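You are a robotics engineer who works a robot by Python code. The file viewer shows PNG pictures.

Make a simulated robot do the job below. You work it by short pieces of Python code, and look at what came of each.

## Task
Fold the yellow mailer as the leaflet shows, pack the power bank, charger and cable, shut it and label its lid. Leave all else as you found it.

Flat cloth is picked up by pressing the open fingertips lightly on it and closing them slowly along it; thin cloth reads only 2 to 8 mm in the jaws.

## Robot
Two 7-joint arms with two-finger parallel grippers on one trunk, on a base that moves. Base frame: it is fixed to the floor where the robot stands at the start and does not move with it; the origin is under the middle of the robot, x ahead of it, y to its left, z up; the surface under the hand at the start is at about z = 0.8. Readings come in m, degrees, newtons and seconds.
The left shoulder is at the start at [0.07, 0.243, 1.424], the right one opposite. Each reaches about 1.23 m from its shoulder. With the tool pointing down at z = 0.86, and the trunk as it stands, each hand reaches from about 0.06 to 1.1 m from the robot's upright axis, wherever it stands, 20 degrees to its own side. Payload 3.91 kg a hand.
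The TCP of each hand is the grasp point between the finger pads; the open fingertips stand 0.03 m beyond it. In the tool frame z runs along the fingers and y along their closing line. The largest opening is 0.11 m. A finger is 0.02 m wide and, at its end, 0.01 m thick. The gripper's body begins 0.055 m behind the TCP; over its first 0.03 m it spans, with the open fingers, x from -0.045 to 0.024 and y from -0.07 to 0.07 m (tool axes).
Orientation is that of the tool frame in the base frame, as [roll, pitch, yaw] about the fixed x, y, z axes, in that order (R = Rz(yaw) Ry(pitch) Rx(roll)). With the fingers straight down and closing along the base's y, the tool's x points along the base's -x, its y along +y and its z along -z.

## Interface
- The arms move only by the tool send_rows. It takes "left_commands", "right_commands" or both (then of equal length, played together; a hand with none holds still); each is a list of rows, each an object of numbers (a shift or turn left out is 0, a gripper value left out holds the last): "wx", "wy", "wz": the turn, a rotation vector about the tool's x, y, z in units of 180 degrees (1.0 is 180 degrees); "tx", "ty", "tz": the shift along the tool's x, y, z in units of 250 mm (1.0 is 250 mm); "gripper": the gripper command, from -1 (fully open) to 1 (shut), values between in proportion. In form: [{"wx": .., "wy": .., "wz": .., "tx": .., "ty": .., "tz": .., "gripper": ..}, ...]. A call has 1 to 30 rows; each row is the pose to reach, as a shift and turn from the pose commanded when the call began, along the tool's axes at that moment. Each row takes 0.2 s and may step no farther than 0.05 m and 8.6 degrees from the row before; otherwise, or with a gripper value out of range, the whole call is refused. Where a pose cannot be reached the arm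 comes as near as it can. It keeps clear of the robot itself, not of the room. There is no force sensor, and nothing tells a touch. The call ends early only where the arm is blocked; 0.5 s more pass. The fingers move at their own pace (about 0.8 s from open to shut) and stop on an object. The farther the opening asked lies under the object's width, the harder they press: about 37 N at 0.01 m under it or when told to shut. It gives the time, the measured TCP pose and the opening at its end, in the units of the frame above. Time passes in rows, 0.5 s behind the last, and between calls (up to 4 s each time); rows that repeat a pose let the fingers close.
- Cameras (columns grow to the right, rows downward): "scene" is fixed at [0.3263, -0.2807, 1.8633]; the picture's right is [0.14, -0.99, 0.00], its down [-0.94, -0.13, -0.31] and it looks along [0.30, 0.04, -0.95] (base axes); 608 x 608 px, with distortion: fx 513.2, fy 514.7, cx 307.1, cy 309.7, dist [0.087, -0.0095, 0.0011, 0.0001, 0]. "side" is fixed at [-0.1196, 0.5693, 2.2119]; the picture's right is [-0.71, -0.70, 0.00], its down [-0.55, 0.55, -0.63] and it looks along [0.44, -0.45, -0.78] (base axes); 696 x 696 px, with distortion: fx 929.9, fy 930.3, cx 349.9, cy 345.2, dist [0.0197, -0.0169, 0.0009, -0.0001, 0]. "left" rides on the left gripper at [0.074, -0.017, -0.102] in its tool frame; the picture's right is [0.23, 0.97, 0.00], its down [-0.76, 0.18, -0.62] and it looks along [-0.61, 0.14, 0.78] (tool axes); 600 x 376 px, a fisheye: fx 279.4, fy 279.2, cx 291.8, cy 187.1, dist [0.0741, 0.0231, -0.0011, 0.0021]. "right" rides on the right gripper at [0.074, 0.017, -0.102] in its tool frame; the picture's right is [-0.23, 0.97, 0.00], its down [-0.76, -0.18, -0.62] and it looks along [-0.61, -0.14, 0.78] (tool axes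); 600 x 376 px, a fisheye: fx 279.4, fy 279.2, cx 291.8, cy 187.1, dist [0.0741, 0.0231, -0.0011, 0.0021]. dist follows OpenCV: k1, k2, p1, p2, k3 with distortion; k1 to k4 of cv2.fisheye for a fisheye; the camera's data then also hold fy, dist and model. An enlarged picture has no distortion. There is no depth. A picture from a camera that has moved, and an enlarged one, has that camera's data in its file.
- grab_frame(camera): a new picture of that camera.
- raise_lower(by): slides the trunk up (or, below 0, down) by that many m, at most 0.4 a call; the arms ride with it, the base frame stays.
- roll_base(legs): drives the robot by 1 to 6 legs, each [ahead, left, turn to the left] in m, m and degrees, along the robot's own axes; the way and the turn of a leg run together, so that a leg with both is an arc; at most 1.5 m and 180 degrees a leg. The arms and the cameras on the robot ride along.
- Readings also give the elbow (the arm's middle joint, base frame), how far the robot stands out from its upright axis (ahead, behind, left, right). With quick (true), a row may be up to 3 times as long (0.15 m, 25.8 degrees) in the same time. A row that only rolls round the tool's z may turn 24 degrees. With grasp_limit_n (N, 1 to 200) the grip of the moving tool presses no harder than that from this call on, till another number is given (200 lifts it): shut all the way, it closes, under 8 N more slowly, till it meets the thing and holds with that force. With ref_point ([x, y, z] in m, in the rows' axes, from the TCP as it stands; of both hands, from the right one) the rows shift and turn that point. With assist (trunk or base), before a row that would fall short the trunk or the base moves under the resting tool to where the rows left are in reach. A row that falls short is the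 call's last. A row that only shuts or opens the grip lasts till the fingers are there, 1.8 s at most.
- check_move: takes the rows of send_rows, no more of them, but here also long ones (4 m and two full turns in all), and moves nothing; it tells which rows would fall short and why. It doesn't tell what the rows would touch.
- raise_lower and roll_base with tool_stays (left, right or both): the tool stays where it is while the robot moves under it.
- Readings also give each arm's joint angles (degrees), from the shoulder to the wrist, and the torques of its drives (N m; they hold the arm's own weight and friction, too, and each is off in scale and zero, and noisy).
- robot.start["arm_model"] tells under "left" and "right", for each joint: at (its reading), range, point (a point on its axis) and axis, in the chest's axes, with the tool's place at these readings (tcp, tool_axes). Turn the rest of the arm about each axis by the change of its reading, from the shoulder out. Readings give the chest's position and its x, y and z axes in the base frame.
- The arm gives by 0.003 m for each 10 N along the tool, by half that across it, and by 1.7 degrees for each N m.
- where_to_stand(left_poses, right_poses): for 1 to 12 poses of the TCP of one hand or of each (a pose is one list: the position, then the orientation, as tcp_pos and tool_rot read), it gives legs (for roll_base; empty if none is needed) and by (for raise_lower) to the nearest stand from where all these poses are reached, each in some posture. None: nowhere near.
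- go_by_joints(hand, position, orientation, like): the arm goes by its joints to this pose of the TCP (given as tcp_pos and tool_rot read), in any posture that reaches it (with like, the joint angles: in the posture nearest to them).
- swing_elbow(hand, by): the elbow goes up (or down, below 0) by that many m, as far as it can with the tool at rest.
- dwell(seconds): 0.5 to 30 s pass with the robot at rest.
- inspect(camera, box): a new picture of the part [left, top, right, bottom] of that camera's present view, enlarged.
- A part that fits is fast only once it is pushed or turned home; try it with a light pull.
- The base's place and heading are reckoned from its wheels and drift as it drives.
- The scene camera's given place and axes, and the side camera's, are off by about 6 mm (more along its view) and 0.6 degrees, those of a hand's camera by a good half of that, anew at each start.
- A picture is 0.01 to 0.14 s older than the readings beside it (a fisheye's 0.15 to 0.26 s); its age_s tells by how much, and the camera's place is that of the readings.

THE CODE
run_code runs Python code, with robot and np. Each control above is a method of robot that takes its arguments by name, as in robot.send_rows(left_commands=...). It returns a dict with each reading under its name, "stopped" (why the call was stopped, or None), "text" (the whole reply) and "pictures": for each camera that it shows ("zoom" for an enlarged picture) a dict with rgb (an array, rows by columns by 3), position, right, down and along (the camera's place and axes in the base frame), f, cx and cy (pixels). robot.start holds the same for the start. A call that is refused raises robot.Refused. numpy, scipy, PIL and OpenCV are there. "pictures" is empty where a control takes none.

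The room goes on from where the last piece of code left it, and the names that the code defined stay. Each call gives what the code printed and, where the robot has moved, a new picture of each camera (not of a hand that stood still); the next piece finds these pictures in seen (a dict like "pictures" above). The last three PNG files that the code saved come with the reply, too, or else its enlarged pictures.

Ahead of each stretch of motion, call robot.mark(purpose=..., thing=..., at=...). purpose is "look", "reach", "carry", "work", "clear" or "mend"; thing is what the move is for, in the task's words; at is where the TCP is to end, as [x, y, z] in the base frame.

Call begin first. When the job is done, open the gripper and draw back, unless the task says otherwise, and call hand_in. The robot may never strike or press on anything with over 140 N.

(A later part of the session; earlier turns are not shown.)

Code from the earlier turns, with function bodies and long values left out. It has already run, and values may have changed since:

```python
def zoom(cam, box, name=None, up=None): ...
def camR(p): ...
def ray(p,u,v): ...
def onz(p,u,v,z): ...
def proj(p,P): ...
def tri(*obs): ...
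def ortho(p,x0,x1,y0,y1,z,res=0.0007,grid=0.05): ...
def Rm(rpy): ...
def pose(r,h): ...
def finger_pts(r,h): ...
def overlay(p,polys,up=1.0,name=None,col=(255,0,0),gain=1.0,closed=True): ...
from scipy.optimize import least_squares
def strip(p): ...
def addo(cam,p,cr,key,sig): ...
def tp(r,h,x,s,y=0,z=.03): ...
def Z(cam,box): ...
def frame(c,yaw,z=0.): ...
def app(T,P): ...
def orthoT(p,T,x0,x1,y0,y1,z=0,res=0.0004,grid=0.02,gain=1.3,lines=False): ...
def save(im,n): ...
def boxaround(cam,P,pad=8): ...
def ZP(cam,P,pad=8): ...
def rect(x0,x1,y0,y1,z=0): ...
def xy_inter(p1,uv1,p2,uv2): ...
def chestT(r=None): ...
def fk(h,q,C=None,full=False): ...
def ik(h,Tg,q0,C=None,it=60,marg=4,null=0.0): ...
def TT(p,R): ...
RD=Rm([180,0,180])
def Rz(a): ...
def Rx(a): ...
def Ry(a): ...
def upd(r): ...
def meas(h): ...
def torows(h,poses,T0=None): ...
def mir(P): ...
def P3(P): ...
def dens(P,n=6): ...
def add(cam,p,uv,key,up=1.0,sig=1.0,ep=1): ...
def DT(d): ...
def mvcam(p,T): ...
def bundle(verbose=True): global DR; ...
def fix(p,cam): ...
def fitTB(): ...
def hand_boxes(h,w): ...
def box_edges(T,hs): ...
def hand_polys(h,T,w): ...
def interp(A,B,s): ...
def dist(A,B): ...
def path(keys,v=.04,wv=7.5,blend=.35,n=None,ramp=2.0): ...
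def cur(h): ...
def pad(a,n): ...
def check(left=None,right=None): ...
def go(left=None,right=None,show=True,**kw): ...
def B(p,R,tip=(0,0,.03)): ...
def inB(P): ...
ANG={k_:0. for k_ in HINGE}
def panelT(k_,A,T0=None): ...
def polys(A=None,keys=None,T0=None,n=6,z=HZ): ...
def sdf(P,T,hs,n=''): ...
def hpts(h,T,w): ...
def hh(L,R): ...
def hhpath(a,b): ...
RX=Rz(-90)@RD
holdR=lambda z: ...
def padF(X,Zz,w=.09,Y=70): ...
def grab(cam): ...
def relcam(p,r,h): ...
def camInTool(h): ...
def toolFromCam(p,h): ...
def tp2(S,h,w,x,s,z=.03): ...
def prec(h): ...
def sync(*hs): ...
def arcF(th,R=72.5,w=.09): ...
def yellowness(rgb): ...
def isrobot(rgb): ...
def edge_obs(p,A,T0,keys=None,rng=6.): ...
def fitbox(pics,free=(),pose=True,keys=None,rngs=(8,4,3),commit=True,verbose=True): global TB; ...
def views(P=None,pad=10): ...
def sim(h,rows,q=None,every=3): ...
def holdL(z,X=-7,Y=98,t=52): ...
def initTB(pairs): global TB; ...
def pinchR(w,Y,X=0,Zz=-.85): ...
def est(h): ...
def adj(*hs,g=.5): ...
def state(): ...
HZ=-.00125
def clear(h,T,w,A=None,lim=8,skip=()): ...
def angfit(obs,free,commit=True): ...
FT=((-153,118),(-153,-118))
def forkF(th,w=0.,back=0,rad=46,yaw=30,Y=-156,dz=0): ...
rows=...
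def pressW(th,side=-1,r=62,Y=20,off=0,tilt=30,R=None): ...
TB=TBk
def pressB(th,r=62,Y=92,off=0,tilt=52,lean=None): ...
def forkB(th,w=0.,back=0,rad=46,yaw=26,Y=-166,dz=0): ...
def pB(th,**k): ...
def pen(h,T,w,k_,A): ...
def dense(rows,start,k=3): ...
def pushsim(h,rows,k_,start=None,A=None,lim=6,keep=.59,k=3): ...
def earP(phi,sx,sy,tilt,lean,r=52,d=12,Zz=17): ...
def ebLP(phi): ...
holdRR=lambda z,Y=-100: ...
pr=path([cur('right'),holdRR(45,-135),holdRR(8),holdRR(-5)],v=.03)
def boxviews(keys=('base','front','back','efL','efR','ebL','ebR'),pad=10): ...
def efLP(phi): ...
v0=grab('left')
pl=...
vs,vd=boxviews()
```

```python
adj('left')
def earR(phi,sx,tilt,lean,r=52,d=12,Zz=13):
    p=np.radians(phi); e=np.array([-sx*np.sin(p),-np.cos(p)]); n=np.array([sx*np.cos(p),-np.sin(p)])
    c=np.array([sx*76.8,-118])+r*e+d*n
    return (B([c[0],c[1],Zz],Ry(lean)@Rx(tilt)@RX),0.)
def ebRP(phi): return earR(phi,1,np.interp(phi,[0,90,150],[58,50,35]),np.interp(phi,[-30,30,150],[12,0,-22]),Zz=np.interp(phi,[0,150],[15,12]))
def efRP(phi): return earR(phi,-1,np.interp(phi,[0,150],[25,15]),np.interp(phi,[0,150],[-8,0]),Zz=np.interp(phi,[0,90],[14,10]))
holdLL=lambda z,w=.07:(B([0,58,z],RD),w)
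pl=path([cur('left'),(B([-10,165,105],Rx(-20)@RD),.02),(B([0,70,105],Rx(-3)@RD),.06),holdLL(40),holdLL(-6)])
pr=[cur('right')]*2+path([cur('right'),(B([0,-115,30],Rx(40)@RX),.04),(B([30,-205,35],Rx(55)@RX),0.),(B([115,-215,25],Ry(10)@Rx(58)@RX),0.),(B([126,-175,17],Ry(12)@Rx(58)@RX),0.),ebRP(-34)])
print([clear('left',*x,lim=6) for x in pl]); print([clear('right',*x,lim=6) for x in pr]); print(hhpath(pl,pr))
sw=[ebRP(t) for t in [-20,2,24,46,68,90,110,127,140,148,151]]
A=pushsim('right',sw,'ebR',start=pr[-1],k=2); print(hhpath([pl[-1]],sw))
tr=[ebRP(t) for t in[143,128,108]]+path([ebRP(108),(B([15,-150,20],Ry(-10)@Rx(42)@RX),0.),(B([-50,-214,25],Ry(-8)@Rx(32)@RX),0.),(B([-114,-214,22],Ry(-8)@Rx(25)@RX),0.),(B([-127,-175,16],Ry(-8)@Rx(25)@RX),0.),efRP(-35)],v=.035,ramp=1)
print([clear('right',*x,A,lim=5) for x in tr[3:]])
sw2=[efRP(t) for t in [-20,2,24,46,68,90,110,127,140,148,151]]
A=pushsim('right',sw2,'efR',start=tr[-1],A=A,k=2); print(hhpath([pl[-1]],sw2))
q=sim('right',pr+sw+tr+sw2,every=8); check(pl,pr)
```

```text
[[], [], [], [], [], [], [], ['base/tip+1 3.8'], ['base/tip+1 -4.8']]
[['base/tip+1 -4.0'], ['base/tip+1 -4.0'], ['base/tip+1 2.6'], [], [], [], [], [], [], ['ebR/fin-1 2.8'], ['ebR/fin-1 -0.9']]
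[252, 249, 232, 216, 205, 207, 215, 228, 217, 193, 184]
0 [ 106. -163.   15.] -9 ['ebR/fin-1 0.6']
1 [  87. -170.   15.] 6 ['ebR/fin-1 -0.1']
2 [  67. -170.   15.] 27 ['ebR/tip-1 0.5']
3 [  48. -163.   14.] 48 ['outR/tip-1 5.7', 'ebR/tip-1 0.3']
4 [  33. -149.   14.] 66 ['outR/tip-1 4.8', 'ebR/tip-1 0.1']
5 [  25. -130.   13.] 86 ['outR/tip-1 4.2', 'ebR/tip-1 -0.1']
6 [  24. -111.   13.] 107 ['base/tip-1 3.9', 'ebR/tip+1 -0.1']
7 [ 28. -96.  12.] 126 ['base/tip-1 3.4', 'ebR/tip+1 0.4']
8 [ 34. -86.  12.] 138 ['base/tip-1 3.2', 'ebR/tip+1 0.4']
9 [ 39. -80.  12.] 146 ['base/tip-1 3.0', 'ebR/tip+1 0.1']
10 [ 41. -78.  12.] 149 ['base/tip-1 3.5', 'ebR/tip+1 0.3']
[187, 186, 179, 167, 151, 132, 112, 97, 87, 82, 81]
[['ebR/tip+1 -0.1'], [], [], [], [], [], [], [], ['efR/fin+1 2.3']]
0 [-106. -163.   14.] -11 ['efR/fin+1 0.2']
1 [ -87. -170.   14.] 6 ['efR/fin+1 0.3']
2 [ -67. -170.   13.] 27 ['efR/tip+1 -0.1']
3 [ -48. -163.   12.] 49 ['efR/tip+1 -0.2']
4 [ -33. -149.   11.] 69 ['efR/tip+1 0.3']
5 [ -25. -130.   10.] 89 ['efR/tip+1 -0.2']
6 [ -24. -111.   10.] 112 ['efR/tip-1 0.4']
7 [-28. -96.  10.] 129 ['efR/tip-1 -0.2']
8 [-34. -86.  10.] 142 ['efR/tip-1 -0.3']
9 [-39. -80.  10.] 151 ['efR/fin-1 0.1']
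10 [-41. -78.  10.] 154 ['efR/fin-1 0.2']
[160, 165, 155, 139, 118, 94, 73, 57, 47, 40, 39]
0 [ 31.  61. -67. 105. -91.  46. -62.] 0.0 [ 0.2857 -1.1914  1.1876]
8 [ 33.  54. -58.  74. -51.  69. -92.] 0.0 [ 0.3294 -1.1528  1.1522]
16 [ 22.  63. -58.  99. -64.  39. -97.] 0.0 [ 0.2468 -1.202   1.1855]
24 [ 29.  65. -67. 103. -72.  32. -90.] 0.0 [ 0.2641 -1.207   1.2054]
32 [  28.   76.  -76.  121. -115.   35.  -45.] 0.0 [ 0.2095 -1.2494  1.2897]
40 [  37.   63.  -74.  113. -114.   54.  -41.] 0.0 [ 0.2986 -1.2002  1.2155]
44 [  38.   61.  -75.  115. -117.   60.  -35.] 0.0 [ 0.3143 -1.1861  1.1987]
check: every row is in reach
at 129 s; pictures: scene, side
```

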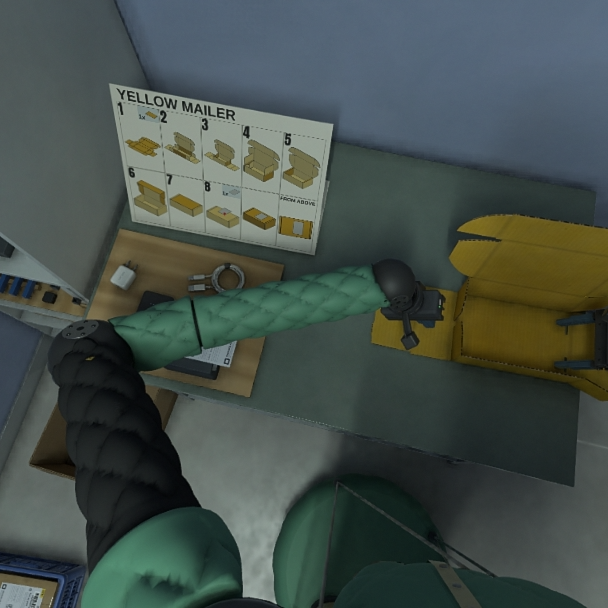

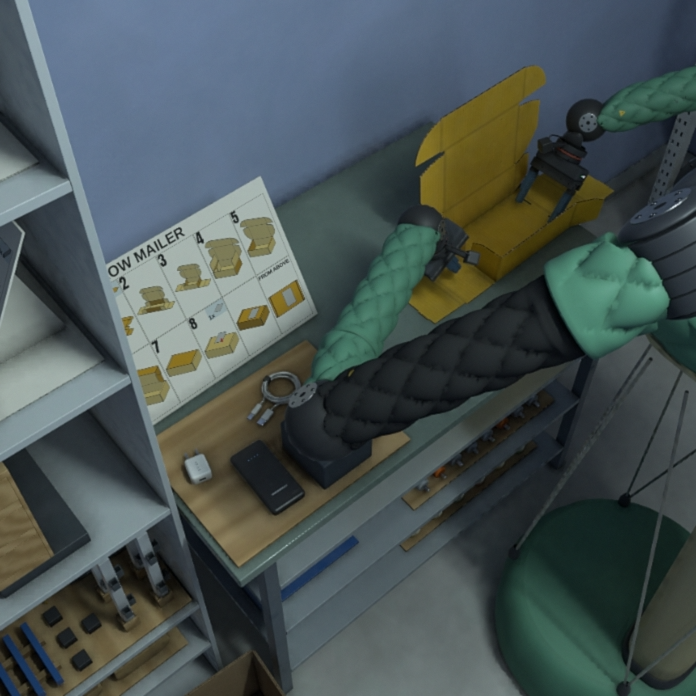

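```python
robot.mark(purpose="reach",thing="back right ear of the yellow mailer",at=list(map(float,pr[-1][0][:3,3])))
r=go(pl,pr,show=False)
robot.mark(purpose="work",thing="back right ear of the yellow mailer",at=list(map(float,sw[-1][0][:3,3])))
r=go(right=sw)
v0=grab('right')
upd(robot.dwell(seconds=5))
robot.mark(purpose="reach",thing="front right ear of the yellow mailer",at=list(map(float,tr[-1][0][:3,3])))
r=go(right=tr)
ANG['ebR']=88
vs,vd=boxviews(); overlay(vs,polys(),1.5,'a.png',gain=1.3); overlay(v0,polys(dict(ANG,ebR=149),n=12),2,'b.png',gain=1.7); overlay(grab('left'),polys(n=12),2,'c.png',gain=1.7);
```

```text
left tipsB [[3.2, 23.0, -0.1], [3.0, 92.8, -0.2]] w 0.0698 dev [ 3.  -0.1  5.8] deg [-0.  -0.2  0.2] q [51, 16, -88, 97, 51, -85, 79] elb [ 0.54 -0.13  1.09]
right tipsB [[40.1, -78.4, 11.5], [40.1, -78.4, 11.5]] w 0.0 dev [-1.  -0.1 -0.6] deg [ 0.2  0.1 -0.1] q [28, 62, -66, 110, -112, 30, -57] elb [ 0.27 -1.2   1.19]
left tipsB [[3.2, 22.9, -0.2], [3.0, 92.7, -0.2]] w 0.0698 dev [ 3.  -0.1  5.8] deg [-0.  -0.2  0.2] q [51, 17, -88, 97, 51, -85, 79] elb [ 0.54 -0.13  1.09]
right tipsB [[-114.9, -154.9, 13.8], [-114.9, -154.9, 13.8]] w 0.0 dev [ 1.5 -1.3 -0.3] deg [ 0.1 -0.2  0.1] q [24, 75, -71, 122, -119, 38, -43] elb [ 0.21 -1.25  1.27]
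at 142 s; pictures: scene, right, left, side, a.png, b.png, c.png
```

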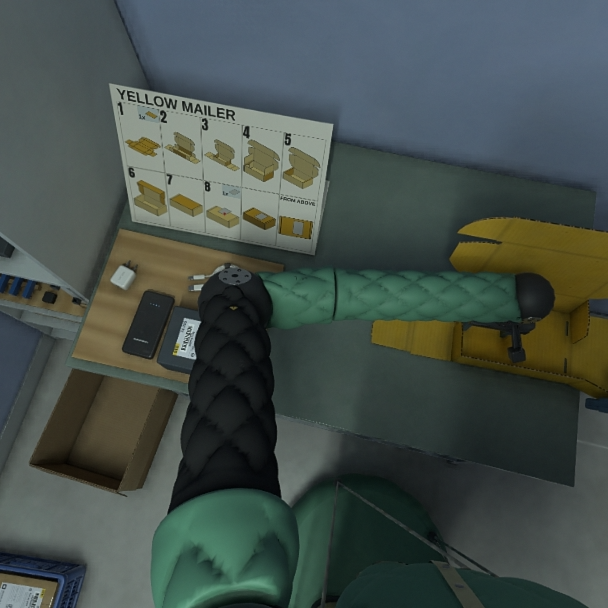

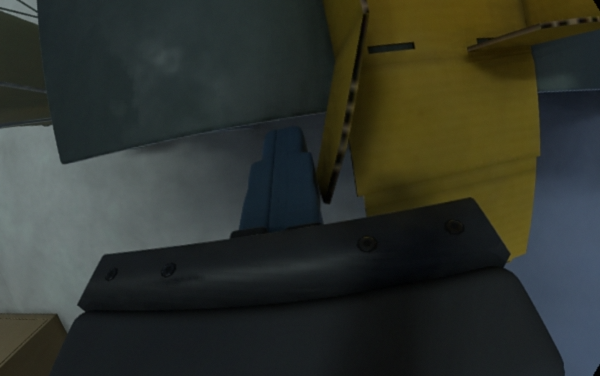

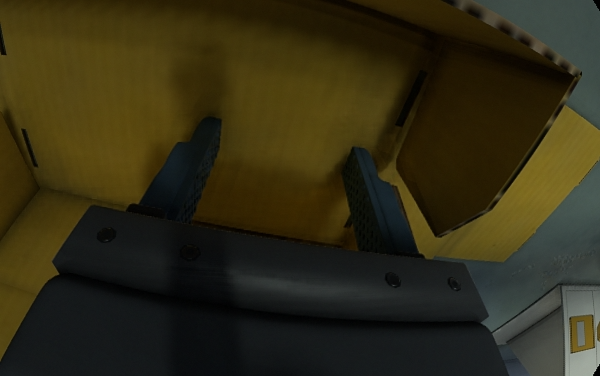

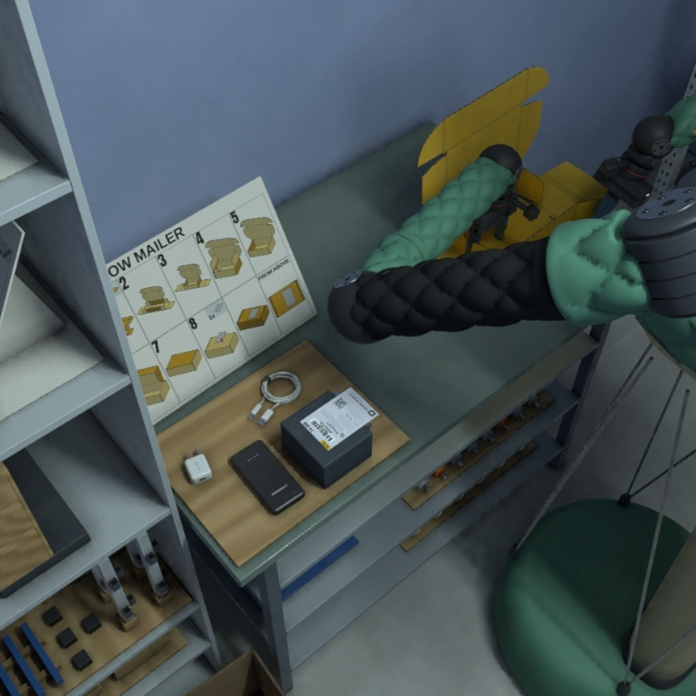

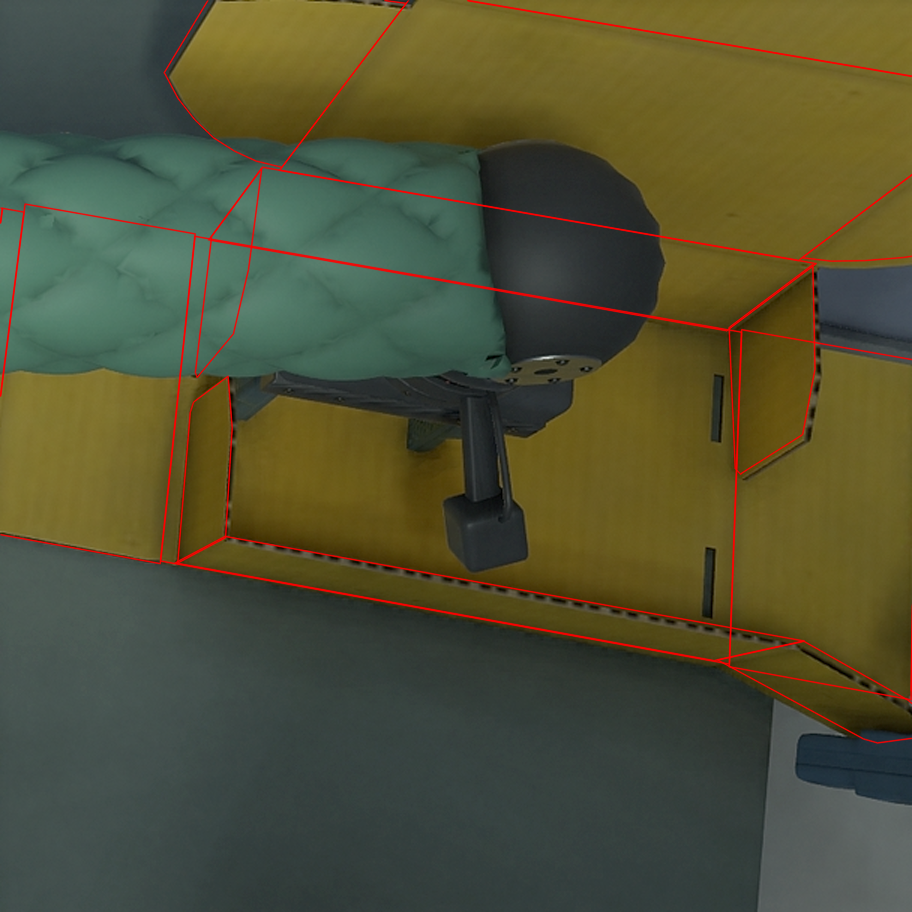

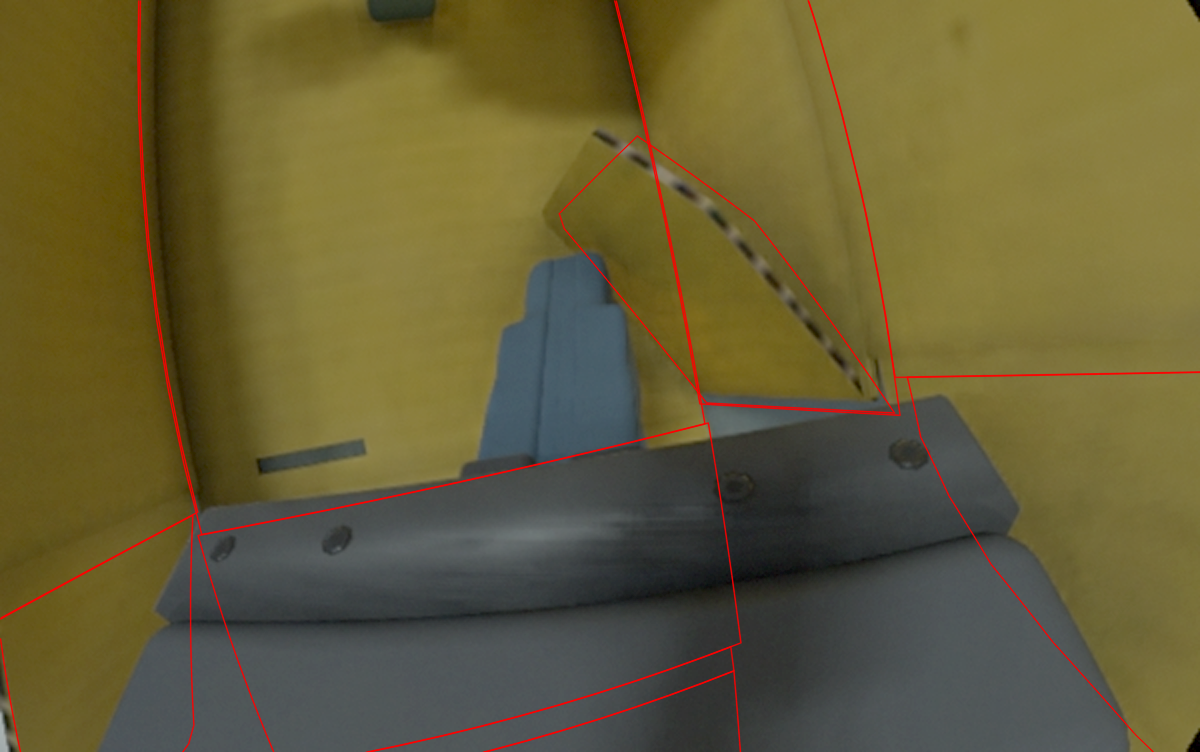

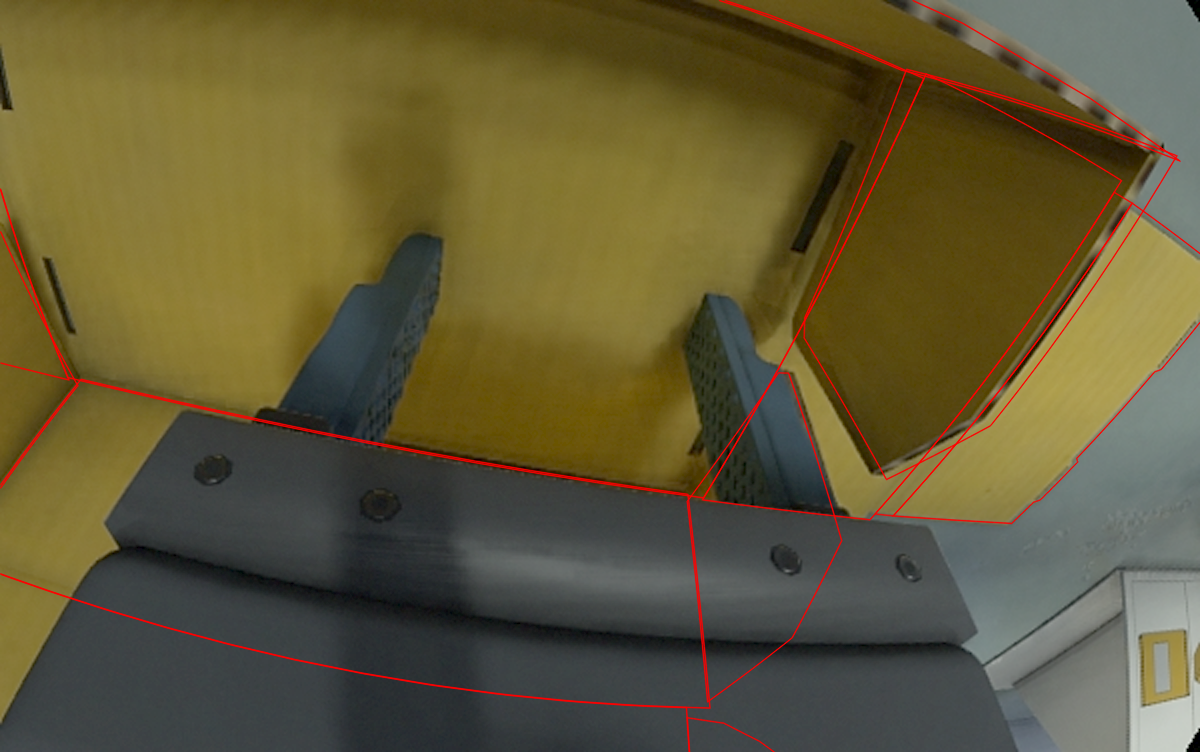

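```python
def posefit(obs,commit=True,free=()):
    "obs: (pic, up, panel, (X,Y), (u,v)); fits the blank's place and chosen angles"
    global TB
    x0=np.array([TB[0,3]*1000,TB[1,3]*1000,np.degrees(np.arctan2(TB[1,0],TB[0,0]))]+[ANG[k_] for k_ in free])
    un=lambda x:(dict(ANG,**dict(zip(free,x[3:]))),frame(x[:2]/1000,x[2],TB[2,3]))
    def res(x):
        A,T0=un(x); out=[]
        for p,up,k_,q,uv in obs:
            u=(np.array(uv)+.5)/up-.5; q=np.array(q,float); T=panelT(k_,A,T0); sc_=np.linalg.norm(app(T,P3([q.reshape(-1,2)[0]]))[0]-p['position'])/p['f']*1000
            if q.ndim==1: out+=list((proj(p,app(T,P3([q])+[0,0,HZ]))[0]-u)*sc_)
            else:
                E=proj(p,app(T,P3(q[0]+(q[1]-q[0])*np.linspace(0,1,12)[:,None])+[0,0,HZ])); j=min(np.argmin(np.linalg.norm(E-u,axis=1)),10)
                t=E[j+1]-E[j]; t/=np.linalg.norm(t); out.append(sc_*(t[0]*(u-E[j])[1]-t[1]*(u-E[j])[0]))
        return np.r_[out,(x-x0)*1e-2]
    s=least_squares(res,x0); print(np.round(s.x[:3],2),dict(zip(free,np.round(s.x[3:],1).tolist())),'res mm',np.round(s.fun[:-len(x0)],1))
    if commit: A,TB=un(s.x); ANG.update(A)
posefit([(vs,1.5,'base',(40.5,-114.2),(717,408)),(vs,1.5,'base',(-40.5,-114.2),(709,582)),(vs,1.5,'base',(-76.8,124.5),(162,562)),(vs,1.5,'front',FT,(400,568)),(vs,1.5,'front',FT,(650,617)),(vs,1.5,'ebR',(137,-190),(808,440)),(vs,1.5,'back',(154.5,-118),(815,267))],free=('front','back','ebR'))
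adj('right')
def efRP(phi): return earR(phi,-1,np.interp(phi,[0,150],[25,22]),np.interp(phi,[0,150],[-8,4]),Zz=np.interp(phi,[0,90],[14,11]))
sw2=[efRP(t) for t in [-20,2,24,46,68,90,110,127,140,149,153]]
A=pushsim('right',sw2,'efR',k=1)
robot.mark(purpose="work",thing="front right ear of the yellow mailer",at=list(map(float,sw2[-1][0][:3,3])))
r=go(right=sw2,show=False)
upd(robot.dwell(seconds=5))
ANG['efR']=87
tr=[efRP(t) for t in[146,130,110]]+path([efRP(110),(B([-20,-160,22],Rx(32)@RX),0.),(B([-10,-240,35],Rx(55)@RX),0.)],v=.035,ramp=1)
robot.mark(purpose="reach",thing="right side wall of the yellow mailer",at=list(map(float,tr[-1][0][:3,3])))
r=go(right=tr)
vs,vd=boxviews(); overlay(vs,polys(),1.5,'a.png',gain=1.3); overlay(grab('right'),polys(n=12),2,'b.png',gain=1.7);
```

```text
[ 644.82 -680.01   -2.83] {'front': 87.1, 'back': 85.6, 'ebR': 86.6} res mm [-0.4 -0.4 -0.1  0.  -0.8  0.3 -0.7  0.7  0.  -0.1  1.2  0.1]
0 [-106. -163.   14.] -11 ['efR/fin+1 0.5']
1 [ -87. -170.   14.] 6 ['efR/fin+1 0.6']
2 [ -67. -170.   13.] 27 ['efR/tip+1 -0.1']
3 [ -48. -163.   12.] 48 ['efR/tip+1 -0.3']
4 [ -33. -149.   12.] 69 ['efR/tip+1 -0.0']
5 [ -25. -130.   11.] 88 ['efR/tip+1 -0.1']
6 [ -24. -111.   11.] 111 ['efR/tip-1 0.4']
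7 [-28. -96.  11.] 128 ['efR/tip-1 -0.1']
8 [-34. -86.  11.] 142 ['efR/tip-1 0.1']
9 [-40. -80.  11.] 151 ['efR/tip-1 0.1']
10 [-43. -77.  11.] 155 ['efR/tip-1 0.1']
left tipsB [[4.4, 23.3, -0.1], [4.0, 93.1, -0.2]] w 0.0698 dev [ 3.1 -0.3  5.8] deg [-0.  -0.2  0.2] q [51, 17, -88, 97, 51, -85, 79] elb [ 0.54 -0.13  1.09]
right tipsB [[-9.8, -240.3, 34.4], [-9.8, -240.3, 34.4]] w 0.0 dev [ 0.2 -0.3 -0.6] deg [-0.   0.1  0.1] q [20, 72, -56, 96, -46, 51, -105] elb [ 0.22 -1.24  1.25]
at 152 s; pictures: scene, right, side, a.png, b.png
```

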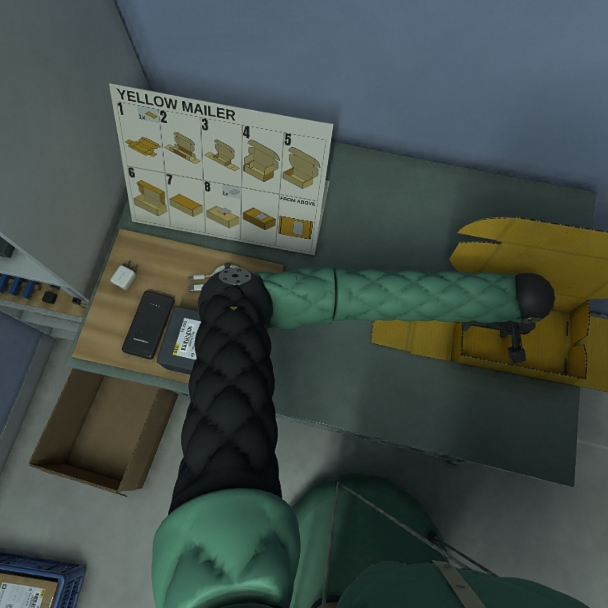

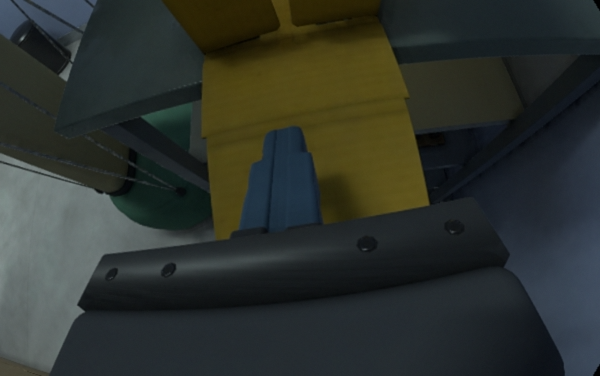

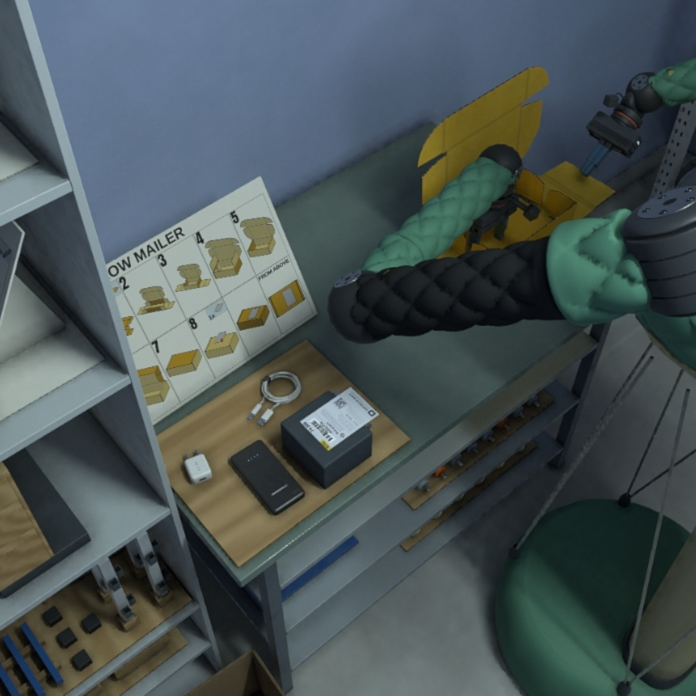

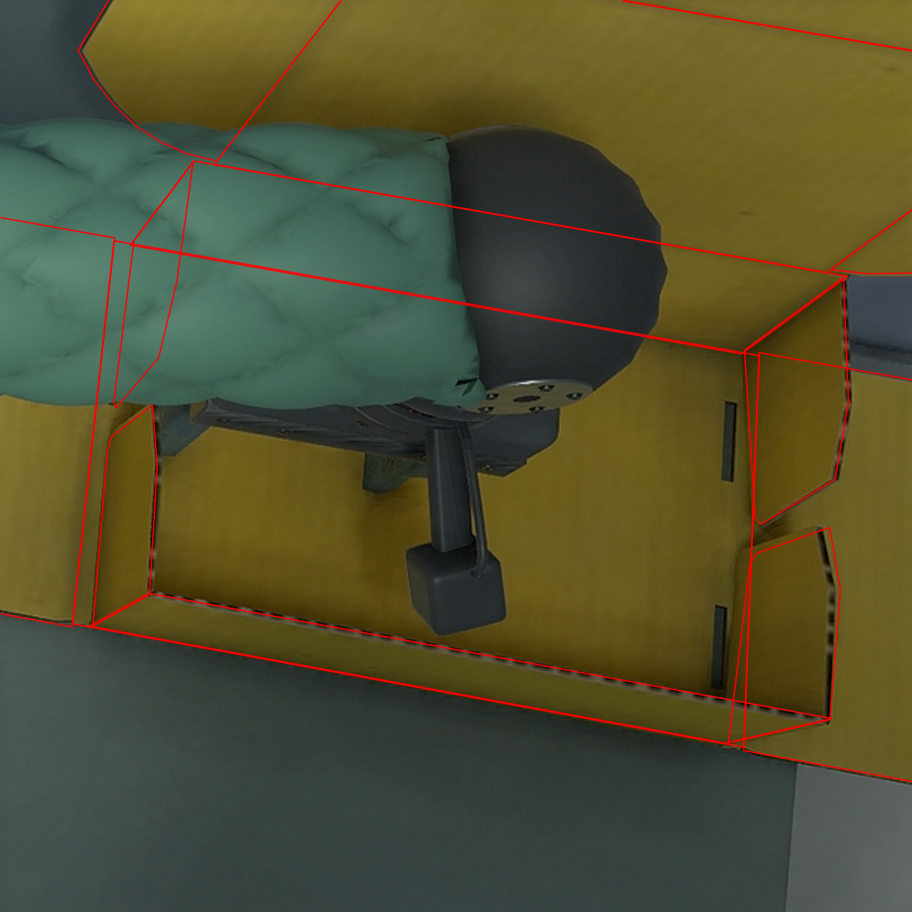

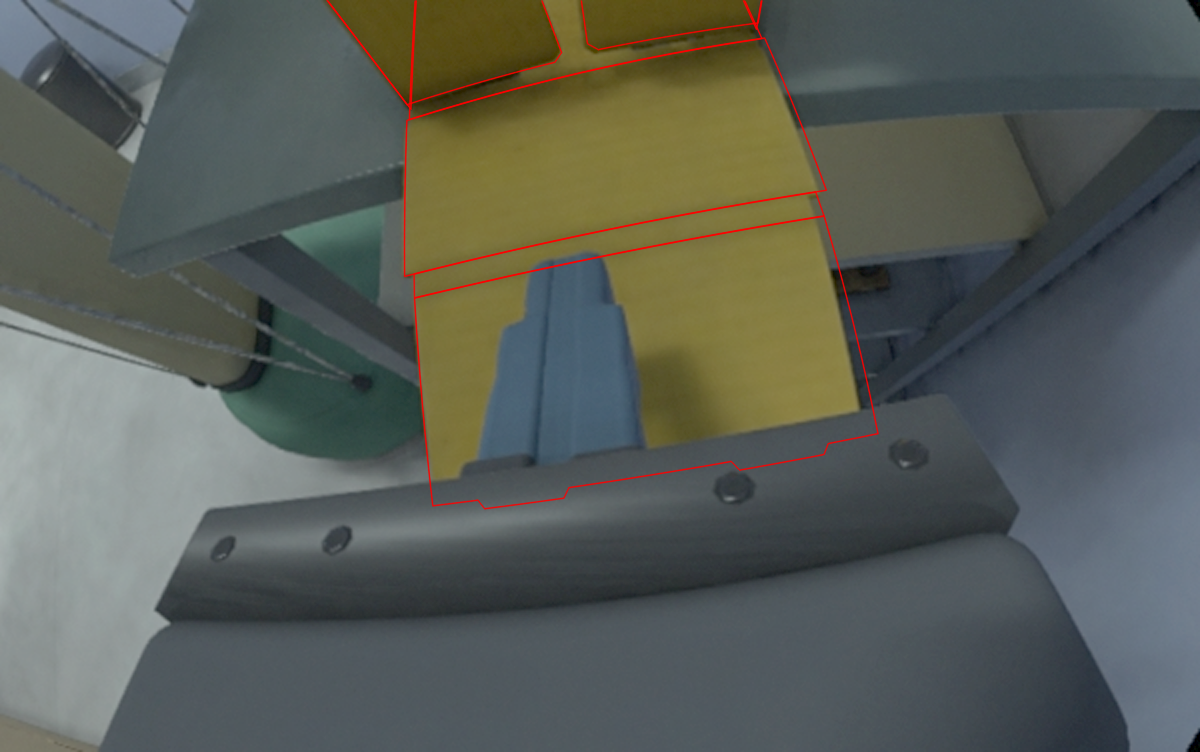

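```python
from scipy.optimize import minimize
import matplotlib
ANG['efR']=90
def chain(a,n=(12,3,14)):
    p=np.array([124.5,-1.25]);th=0;P=[];J=[p]
    for L,ai,k in zip((78.5,10,78.5),a,n):
        th+=np.radians(ai); d=np.array([np.cos(th),np.sin(th)]); P+=[p+d*L*s for s in np.linspace(0,1,k+1)[1:]]; p=p+d*L; J.append(p)
    return np.array(P),np.array(J)
def rollsim(h,sy,rows,start,model,k=3,a0=(0,0,0),draw=None):
    a=np.array(a0,float); mx=a.copy(); D=dense(rows,start,k); out=[]
    for i,(T,w) in enumerate(D):
        HB=[(n,T@Bx,hs) for n,Bx,hs in hand_boxes(h,w) if n[:3] in('tip','fin','car','bod')]; Xc=inB(app(T,[0,0,.03]))[0]
        def gap(a):
            P,J=chain(a,(40,5,40)); Q=np.concatenate([app(TB,np.c_[np.full(len(P),Xc+dx),sy*P[:,0],P[:,1]]/1000) for dx in(-6,0,6)])
            return min(sdf(Q,Tb,hs,n).min() for n,Tb,hs in HB)*1000-1.25
        rest=.5*mx
        def E(a):
            d=a-rest; e=(d**2/100 if model=='A' else np.sqrt(d**2+64)*.5)*np.array([1.05,1,1]); J=chain(a)[1]
            pen_=min(gap(a),0)**2+max(a[0]-93,0)**2+min(J[3][1],0)**2*(J[3][0]<120)+max(a[0]+a[1]-199,0)**2
            return e.sum()+5*pen_+((a-ap)**2).sum()*2e-3
        ap=a.copy(); g=a.copy(); n=0
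        while gap(g)<0 and n<30: g=g+(np.array([1,.3,.3]) if g[0]<92 else np.array([0,1,1.])); n+=1
        if n>=30: g=ap
        a=minimize(E,g,method='Nelder-Mead',options=dict(initial_simplex=np.r_[[g],g+np.eye(3)*1.5],xatol=.3,fatol=.02,maxfev=120)).x; mx=np.maximum(mx,a)
        if i%k==k-1: out.append(a.copy())
    return out
def liftP(al,sy=-1,X=0,rad=106):
    t=np.radians(al); tilt=np.interp(al,[0,90],[92,42]); roll=np.interp(al,[45,90],[0,25])
    R=Rx(-sy*tilt)@Rz(sy*(90-roll))@RD
    u=124.5+rad*np.cos(t)+1.25*np.sin(t); z=-1.25+rad*np.sin(t)-1.25*np.cos(t)
    return (B([X,sy*u,z],R,(.01,0,.03)),0.)
def topP(u,z,tilt,roll,w,sy=-1,X=0):
    "inner finger's pad edge at (u,z)"
    return (B([X,sy*u,z],Rx(-sy*tilt)@Rz(sy*(90-roll))@RD,(0,-sy*w/2,.03)),w)
pre=path([cur('right'),(B([0,-310,22],Rx(80)@RX),0.),(B([0,-312,-22],Rx(92)@RX),0.),(B([0,-240,-18],Rx(92)@RX),0.)],v=.04,blend=.4)
p1=[liftP(a) for a in[0,6,15,26,37,48,58,68,77,85,92]]
p2=[topP(*x) for x in[(126,106,35,30,0),(121,112,30,36,0),(115,116,25,42,0),(108,118,20,48,0),(101,117,15,54,0),(94,114,11,61,0),(87,110,7,68,0),(81,104,4,75,0),(76,98,2,82,0),(72,92,0,89,0),(70,90,0,90,.03),(70,88,0,90,.06),(69,86,0,90,.085)]]
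p3=[topP(u,z,0,90,w) for u,z,w in[(67,76,.085),(67,64,.085),(70,53,.075),(76,44,.06),(84,37,.046),(92,32,.036),(100,29,.027),(106,28,.021),(110,28,.016),(113,28,.013)]]
print([clear('right',*x,lim=4) for x in pre]); 
rows=p1+p2+p3
print([ (np.round(dist(a[0],b[0])[1],1)) for a,b in zip([pre[-1]]+rows,rows)])
oa=rollsim('right',-1,rows,pre[-1],'A',k=2); ob=rollsim('right',-1,rows,pre[-1],'B',k=2)
for i,(x,a,b) in enumerate(zip(rows,oa,ob)): print(i,np.round(inB(app(x[0],[0,x[1]/2,.03]))),np.round(a),np.round(b),hh(cur('left'),x))
```

```text
Traceback (most recent call last):
  File "code57", line 3, in <module>
    import matplotlib
ModuleNotFoundError: No module named 'matplotlib'
at 152 s; pictures: none, as the robot has not moved
```

```python
from scipy.optimize import minimize
import time
ANG['efR']=90
def chain(a,n=(12,3,14)):
    p=np.array([124.5,-1.25]);th=0;P=[];J=[p]
    for L,ai,k in zip((78.5,10,78.5),a,n):
        th+=np.radians(ai); d=np.array([np.cos(th),np.sin(th)]); P.append(p+d*L*np.linspace(0,1,k+1)[1:,None]); p=p+d*L; J.append(p)
    return np.concatenate(P),np.array(J)
def rollsim(h,sy,rows,start,model,k=3,a0=(0,0,0)):
    a=np.array(a0,float); mx=a.copy(); D=dense(rows,start,k); out=[]
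    for i,(T,w) in enumerate(D):
        HB=[(n,T@Bx,hs) for n,Bx,hs in hand_boxes(h,w) if n[:3] in('tip','fin','bod')]; Xc=inB(app(T,[0,0,.03]))[0]
        def gap(a):
            P,J=chain(a,(30,4,30)); Q=np.concatenate([app(TB,np.c_[np.full(len(P),Xc+dx),sy*P[:,0],P[:,1]]/1000) for dx in(-6,6)])
            return min(sdf(Q,Tb,hs,n).min() for n,Tb,hs in HB)*1000-1.25
        rest=.5*mx
        def E(a):
            d=a-rest; e=(d**2/100 if model=='A' else np.sqrt(d**2+64)*.5)*np.array([1.05,1,1]); J=chain(a,(1,1,1))[1]
            pen_=min(gap(a),0)**2+max(a[0]-93,0)**2+min(J[3][1],0)**2*(J[3][0]<120)+max(a[0]+a[1]-199,0)**2
            return e.sum()+5*pen_+((a-ap)**2).sum()*2e-3
        ap=a.copy(); g=a.copy(); n=0
        while gap(g)<0 and n<30: g=g+(np.array([1,.3,.3]) if g[0]<92 else np.array([0,1,1.])); n+=1
        if n>=30: g=ap
        a=minimize(E,g,method='Nelder-Mead',options=dict(initial_simplex=np.r_[[g],g+np.eye(3)*1.5],xatol=.3,fatol=.02,maxfev=100)).x; mx=np.maximum(mx,a)
        if i%k==k-1: out.append(a.copy())
    return out
def liftP(al,sy=-1,X=0,rad=106):
    t=np.radians(al); tilt=np.interp(al,[0,90],[92,42]); roll=np.interp(al,[45,90],[0,25])
    R=Rx(-sy*tilt)@Rz(sy*(90-roll))@RD
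    u=124.5+rad*np.cos(t)+1.25*np.sin(t); z=-1.25+rad*np.sin(t)-1.25*np.cos(t)
    return (B([X,sy*u,z],R,(.01,0,.03)),0.)
def topP(u,z,tilt,roll,w,sy=-1,X=0):
    return (B([X,sy*u,z],Rx(-sy*tilt)@Rz(sy*(90-roll))@RD,(0,-sy*w/2,.03)),w)
pre=path([cur('right'),(B([0,-310,22],Rx(80)@RX),0.),(B([0,-312,-22],Rx(92)@RX),0.),(B([0,-240,-18],Rx(92)@RX),0.)],v=.04,blend=.4)
p1=[liftP(a) for a in[0,6,15,26,37,48,58,68,77,85,92]]
p2=[topP(*x) for x in[(124,106,35,30,0),(120,112,30,36,0),(115,116,25,42,0),(108,118,20,48,0),(101,117,15,54,0),(94,114,11,61,0),(87,110,7,68,0),(81,104,4,75,0),(76,98,2,82,0),(72,92,0,89,0),(70,90,0,90,.03),(70,88,0,90,.06),(69,86,0,90,.085)]]
p3=[topP(u,z,0,90,w) for u,z,w in[(67,76,.085),(67,64,.085),(70,53,.075),(76,44,.06),(84,37,.046),(92,32,.036),(100,29,.027),(106,28,.021),(110,28,.016),(113,28,.013)]]
print([clear('right',*x,lim=4) for x in pre]); 
rows=p1+p2+p3
print([float(np.round(dist(a[0],b[0])[1],1)) for a,b in zip([pre[-1]]+rows,rows)])
oa=rollsim('right',-1,rows,pre[-1],'A',k=3); ob=rollsim('right',-1,rows,pre[-1],'B',k=3)
for i,(x,a,b) in enumerate(zip(rows,oa,ob)): print(i,np.round(inB(app(x[0],[0,x[1]/2,.03]))),np.round(a),np.round(b),hh(cur('left'),x))
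```

```text
[[], [], [], [], [], [], [], [], []]
[0.0, 3.3, 5.0, 6.1, 6.1, 6.3, 7.9, 7.9, 7.1, 6.3, 3.9, 8.6, 7.8, 7.8, 7.8, 7.8, 8.1, 8.1, 7.6, 7.3, 7.3, 1.0, 0.0, 0.0, 0.0, 0.0, 0.0, 0.0, 0.0, 0.0, 0.0, 0.0, 0.0, 0.0]
0 [   0. -230.  -12.] [0. 0. 0.] [0. 0. 0.] 240
1 [   0. -230.   -1.] [5. 2. 1.] [5. 1. 1.] 239
2 [   0. -228.   15.] [13.  6.  2.] [14.  3.  2.] 236
3 [  -0. -222.   34.] [23.  7.  4.] [24.  4.  2.] 229
4 [   0. -213.   52.] [33. 10.  7.] [35.  5.  3.] 217
5 [   0. -201.   68.] [43. 13.  9.] [46.  5.  3.] 203
6 [   1. -187.   79.] [52. 17. 10.] [57.  5.  3.] 188
7 [   2. -171.   89.] [59. 22. 17.] [67.  5.  3.] 171
8 [   3. -156.   95.] [66. 26. 20.] [76.  5.  3.] 154
9 [   4. -142.   98.] [69. 33. 25.] [84.  5.  3.] 139
10 [   4. -129.   99.] [73. 37. 28.] [91.  5.  3.] 125
11 [   0. -124.  106.] [65. 41. 35.] [93.  5.  4.] 119
12 [   0. -120.  112.] [61. 43. 37.] [93.  7.  5.] 114
13 [   0. -115.  116.] [60. 44. 39.] [93. 10.  7.] 109
14 [   0. -108.  118.] [59. 46. 40.] [93. 15. 11.] 95
15 [   0. -101.  117.] [54. 48. 45.] [93. 20. 14.] 78
16 [  0. -94. 114.] [37. 25. 24.] [93. 26. 19.] 63
17 [  0. -87. 110.] [37. 24. 24.] [93. 33. 22.] 51
18 [  0. -81. 104.] [37. 24. 24.] [93. 37. 27.] 42
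19 [  0. -76.  98.] [37. 24. 24.] [93. 46. 25.] 36
20 [  0. -72.  92.] [37. 24. 24.] [91. 54. 26.] 29
21 [  0. -70.  90.] [37. 24. 24.] [92. 55. 27.] 42
22 [  0. -70.  88.] [37. 24. 24.] [93. 56. 27.] 57
23 [  0. -69.  86.] [37. 24. 24.] [92. 58. 28.] 61
24 [  0. -67.  76.] [37. 24. 24.] [90. 70. 27.] 59
25 [  0. -67.  64.] [37. 24. 24.] [70. 84. 37.] 58
26 [  0. -70.  53.] [37. 24. 24.] [76. 87. 39.] 61
27 [  0. -76.  44.] [37. 24. 24.] [82. 94. 39.] 60
28 [  0. -84.  37.] [37. 24. 24.] [ 87. 103.  39.] 61
29 [  0. -92.  32.] [37. 24. 24.] [ 88. 111.  41.] 64
30 [   0. -100.   29.] [37. 24. 24.] [ 89. 104.  59.] 68
31 [   0. -106.   28.] [37. 24. 24.] [89. 91. 80.] 71
32 [   0. -110.   28.] [37. 24. 24.] [90. 84. 92.] 72
33 [   0. -113.   28.] [37. 24. 24.] [90. 83. 96.] 74
at 152 s; pictures: none, as the robot has not moved
```

```python
pre=path([cur('right'),(B([0,-310,22],Rx(80)@RX),0.),(B([0,-312,-22],Rx(92)@RX),0.),(B([0,-232,-18],Rx(92)@RX),0.)],v=.04,blend=.4)
p1=[liftP(a,rad=r_) for a,r_ in[(0,100),(6,100),(15,100),(26,99),(37,98),(48,97),(58,96),(68,95),(77,94),(85,93),(92,92)]]
p2=[topP(*x) for x in[(126,90,36,30,0),(122,93,30,36,0),(118,95,25,42,0),(113,97,20,48,0),(108,97,15,54,0),(103,96,11,61,0),(98,93,7,68,0),(94,90,4,75,0),(91,86,2,82,0),(89,83,0,89,0),(88,83,0,90,.03),(88,83,0,90,.06),(87,82,0,90,.08)]]
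p3=[topP(u,z,0,90,w) for u,z,w in[(85,74,.08),(83,64,.07),(83,54,.05),(85,45,.043),(89,38,.038),(95,33,.032),(101,30,.026),(106,28,.021),(110,28,.016),(113,28,.013)]]
rows=p1+p2+p3
oa=rollsim('right',-1,rows,pre[-1],'A',k=3); ob=rollsim('right',-1,rows,pre[-1],'B',k=3)
for i,(x,a,b) in enumerate(zip(rows,oa,ob)): print(i,np.round(inB(app(x[0],[0,x[1]/2,.03]))),np.round(a),np.round(b),hh(cur('left'),x))
print([clear('right',*x,lim=4) for x in pre]); q=sim('right',pre+rows,every=5)
```

```text
0 [   0. -224.  -12.] [0. 0. 0.] [0. 0. 0.] 234
1 [   0. -224.   -2.] [5. 1. 1.] [5. 1. 1.] 233
2 [   0. -223.   13.] [14.  3.  2.] [14.  3.  2.] 230
3 [   0. -216.   31.] [25.  6.  3.] [25.  3.  2.] 223
4 [   0. -207.   47.] [35.  8.  4.] [36.  3.  2.] 211
5 [   0. -195.   61.] [45. 12.  6.] [47.  3.  2.] 197
6 [   1. -181.   71.] [55. 13.  8.] [58.  4.  2.] 182
7 [   2. -167.   78.] [65. 15.  9.] [68.  4.  2.] 167
8 [   3. -153.   83.] [74. 18. 10.] [77.  4.  2.] 151
9 [   4. -140.   85.] [83. 17. 10.] [86.  4.  2.] 138
10 [   4. -129.   85.] [89. 20. 13.] [93.  4.  2.] 126
11 [   0. -126.   90.] [89. 22. 13.] [93.  6.  3.] 121
12 [   0. -122.   93.] [88. 27. 17.] [93. 13.  6.] 116
13 [   0. -118.   95.] [89. 28. 17.] [93. 20.  8.] 108
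14 [   0. -113.   97.] [91. 27. 20.] [93. 26. 11.] 96
15 [   0. -108.   97.] [91. 33. 22.] [93. 33. 14.] 86
16 [   0. -103.   96.] [89. 40. 28.] [93. 40. 15.] 75
17 [  0. -98.  93.] [72. 53. 44.] [93. 48. 19.] 64
18 [  0. -94.  90.] [66. 55. 50.] [93. 54. 20.] 56
19 [  0. -91.  86.] [65. 57. 52.] [93. 60. 21.] 51
20 [  0. -89.  83.] [65. 59. 54.] [93. 63. 23.] 46
21 [  0. -88.  83.] [63. 59. 55.] [91. 67. 21.] 60
22 [  0. -88.  83.] [64. 58. 55.] [91. 67. 21.] 75
23 [  0. -87.  82.] [63. 59. 55.] [52. 86. 32.] 79
24 [  0. -85.  74.] [62. 63. 58.] [58. 44. 16.] 77
25 [  0. -83.  64.] [70. 65. 60.] [70. 43. 16.] 74
26 [  0. -83.  54.] [85. 68. 62.] [84. 39. 14.] 63
27 [  0. -85.  45.] [88. 71. 69.] [87. 43. 15.] 61
28 [  0. -89.  38.] [89. 77. 72.] [88. 39. 21.] 62
29 [  0. -95.  33.] [89. 78. 79.] [88. 39. 23.] 65
30 [   0. -101.   30.] [89. 80. 85.] [87. 35. 29.] 68
31 [   0. -106.   28.] [89. 84. 87.] [87. 30. 36.] 71
32 [   0. -110.   28.] [90. 85. 91.] [87. 26. 39.] 72
33 [   0. -113.   28.] [90. 84. 95.] [88. 20. 44.] 74
[[], [], [], [], [], [], [], [], []]
0 [  19.   70.  -56.   93.  -44.   54. -108.] 0.0 [ 0.2162 -1.2341  1.2327]
5 [  16.   55.  -49.   61.  -20.   89. -129.] 0.0 [ 0.2408 -1.1623  1.1109]
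10 [  14.   56.  -50.   72.  -21.   78. -127.] 0.0 [ 0.2313 -1.1672  1.1143]
15 [  22.   69.  -56.   98.  -45.   51. -109.] 0.0 [ 0.2285 -1.2297  1.2275]
20 [ 35.  69. -65. 111. -85.  49. -92.] 0.0 [ 0.267  -1.2278  1.2476]
25 [  44.   63.  -72.  117. -113.   69.  -96.] 0.0 [ 0.3279 -1.2001  1.2318]
30 [  49.   59.  -78.  117. -120.   78. -118.] 0.0 [ 0.362  -1.1814  1.2263]
35 [  47.   59.  -79.  115. -121.   76. -119.] 0.0 [ 0.3596 -1.1784  1.2168]
40 [  46.   58.  -80.  113. -122.   74. -120.] 0.0 [ 0.3558 -1.177   1.2099]
42 [  46.   59.  -80.  113. -122.   74. -120.] 0.0 [ 0.3543 -1.1784  1.2112]
at 152 s; pictures: none, as the robot has not moved
```

```python
WR=.09
def liftP(al,sy=-1,rad=100,w=WR):
    t=np.radians(al); tilt=np.interp(al,[0,90],[92,42]); roll=np.interp(al,[55,92],[0,24])
    R=Rx(-sy*tilt)@Rz(sy*(90-roll))@RD
    u=124.5+rad*np.cos(t)+1.25*np.sin(t); z=-1.25+rad*np.sin(t)-1.25*np.cos(t)
    return (B([np.interp(al,[55,92],[50,40]),sy*u,z],R,(.01,-sy*(w/2+.005),.03)),w)
adj('right')
pre=path([cur('right'),(B([0,-310,22],Rx(80)@RX),.05),(B([0,-312,-22],Rx(92)@RX),WR),(B([0,-232,-18],Rx(92)@RX),WR)],v=.04,blend=.4)
p1=[liftP(a,rad=r_) for a,r_ in[(0,100),(6,100),(15,100),(26,99),(37,98),(48,97),(58,96),(67,95),(76,94),(84,93),(90,92)]]
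def roll2(sy): return [topP(u,z,t,ro,WR,sy,X) for u,z,t,ro,X in[(129,90,37,30,34),(124,93,31,36,30),(119,95,26,42,26),(114,97,21,48,22),(109,97,16,54,18),(104,96,12,61,14),(99,93,8,68,10),(94,90,4,75,6),(91,86,2,82,3),(88,82,0,89,0),(86,78,0,90,0)]]
def roll3(sy): return [topP(u,z,0,90,w,sy) for u,z,w in[(84,71,.09),(83,63,.075),(83,54,.055),(85,45,.044),(89,38,.038),(95,33,.032),(101,30,.026),(106,28,.021),(110,28,.016),(113,28,.013)]]
rows=p1+roll2(-1)+roll3(-1)
print([clear('right',*x,lim=4) for x in pre],[float(np.round(dist(a[0],b[0])[1],1)) for a,b in zip([pre[-1]]+rows,rows)])
oa=rollsim('right',-1,rows,pre[-1],'A',k=2); ob=rollsim('right',-1,rows,pre[-1],'B',k=2)
for i,(x,a,b) in enumerate(zip(rows,oa,ob)): print(i,np.round(inB(app(x[0],[0,x[1]/2,.03]))),np.round(a),np.round(b),hh(cur('left'),x),clear('right',*x,lim=5,skip=('outR','topR','inR')))
check(right=pre+rows)
robot.mark(purpose="reach",thing="right side wall of the yellow mailer",at=list(map(float,pre[-1][0][:3,3])))
r=go(right=pre,show=False)
robot.mark(purpose="work",thing="right side wall of the yellow mailer",at=list(map(float,p1[-1][0][:3,3])))
r=go(right=p1)
ANG.update(outR=88,topR=10,inR=5)
vs,vd=boxviews(keys=('base','outR','inR','front','back')); overlay(vs,polys(),1.5,'a.png',gain=1.3); overlay(vd,polys(),1.3,'b.png',gain=1.3); overlay(grab('right'),polys(n=12),2,'c.png',gain=1.7);
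```

```text
[[], [], [], [], [], [], [], [], []] [0.0, 3.3, 5.0, 6.1, 6.1, 6.1, 5.9, 7.7, 7.7, 6.8, 5.1, 8.8, 8.5, 7.8, 7.8, 7.8, 8.1, 8.1, 8.1, 7.3, 7.3, 1.0, 0.0, 0.0, 0.0, 0.0, 0.0, 0.0, 0.0, 0.0, 0.0, 0.0]
0 [  45. -224.  -12.] [0. 0. 0.] [0. 0. 0.] 236 []
1 [  45. -224.   -2.] [0. 0. 0.] [0. 0. 0.] 235 []
2 [  45. -223.   13.] [0. 0. 0.] [0. 0. 0.] 232 []
3 [  45. -216.   31.] [0. 0. 0.] [0. 0. 0.] 225 []
4 [  45. -207.   47.] [0. 0. 0.] [0. 0. 0.] 212 []
5 [  45. -195.   61.] [0. 0. 0.] [0. 0. 0.] 198 []
6 [  45. -182.   71.] [0. 0. 0.] [0. 0. 0.] 184 []
7 [  43. -169.   77.] [0. 0. 0.] [0. 0. 0.] 171 []
8 [  42. -155.   81.] [0. 0. 0.] [0. 0. 0.] 156 []
9 [  41. -143.   83.] [0. 0. 0.] [0. 0. 0.] 143 []
10 [  40. -134.   83.] [0. 0. 0.] [0. 0. 0.] 132 []
11 [  34. -129.   90.] [0. 0. 0.] [0. 0. 0.] 125 []
12 [  30. -124.   93.] [0. 0. 0.] [0. 0. 0.] 119 []
13 [  26. -119.   95.] [0. 0. 0.] [0. 0. 0.] 113 []
14 [  22. -114.   97.] [0. 0. 0.] [0. 0. 0.] 107 []
15 [  18. -109.   97.] [0. 0. 0.] [0. 0. 0.] 102 []
16 [  14. -104.   96.] [0. 0. 0.] [0. 0. 0.] 97 []
17 [ 10. -99.  93.] [0. 0. 0.] [0. 0. 0.] 91 []
18 [  6. -94.  90.] [0. 0. 0.] [0. 0. 0.] 85 []
19 [  3. -91.  86.] [0. 0. 0.] [0. 0. 0.] 82 []
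20 [  0. -88.  82.] [0. 0. 0.] [0. 0. 0.] 79 []
21 [  0. -86.  78.] [0. 0. 0.] [0. 0. 0.] 78 []
22 [  0. -84.  71.] [0. 0. 0.] [0. 0. 0.] 75 []
23 [  0. -83.  63.] [0. 0. 0.] [0. 0. 0.] 74 []
24 [  0. -83.  54.] [0. 0. 0.] [0. 0. 0.] 66 []
25 [  0. -85.  45.] [0. 0. 0.] [0. 0. 0.] 61 []
26 [  0. -89.  38.] [0. 0. 0.] [0. 0. 0.] 62 ['ebR/tip-1 3.4']
27 [  0. -95.  33.] [0. 0. 0.] [0. 0. 0.] 65 ['ebR/tip-1 3.4']
28 [   0. -101.   30.] [0. 0. 0.] [0. 0. 0.] 68 ['ebR/fin-1 3.4']
29 [   0. -106.   28.] [0. 0. 0.] [0. 0. 0.] 71 ['ebR/fin-1 3.4']
30 [   0. -110.   28.] [0. 0. 0.] [0. 0. 0.] 72 ['ebR/fin-1 2.4']
31 [   0. -113.   28.] [0. 0. 0.] [0. 0. 0.] 74 ['efR/tip+1 3.7', 'ebR/tip-1 2.4']
check: every row is in reach
left tipsB [[4.4, 23.3, -0.1], [3.9, 93.1, -0.2]] w 0.0698 dev [ 3.1 -0.3  5.8] deg [-0.  -0.2  0.2] q [51, 17, -88, 97, 51, -85, 79] elb [ 0.54 -0.13  1.09]
right tipsB [[-44.8, -159.0, 59.4], [38.2, -133.5, 82.8]] w 0.0899 dev [-1.7  0.7 -0.6] deg [ 0.2 -0.1 -0.2] q [30, 70, -63, 109, -75, 45, -96] elb [ 0.25 -1.24  1.25]
at 156 s; pictures: scene, right, side, a.png, b.png, c.png
```

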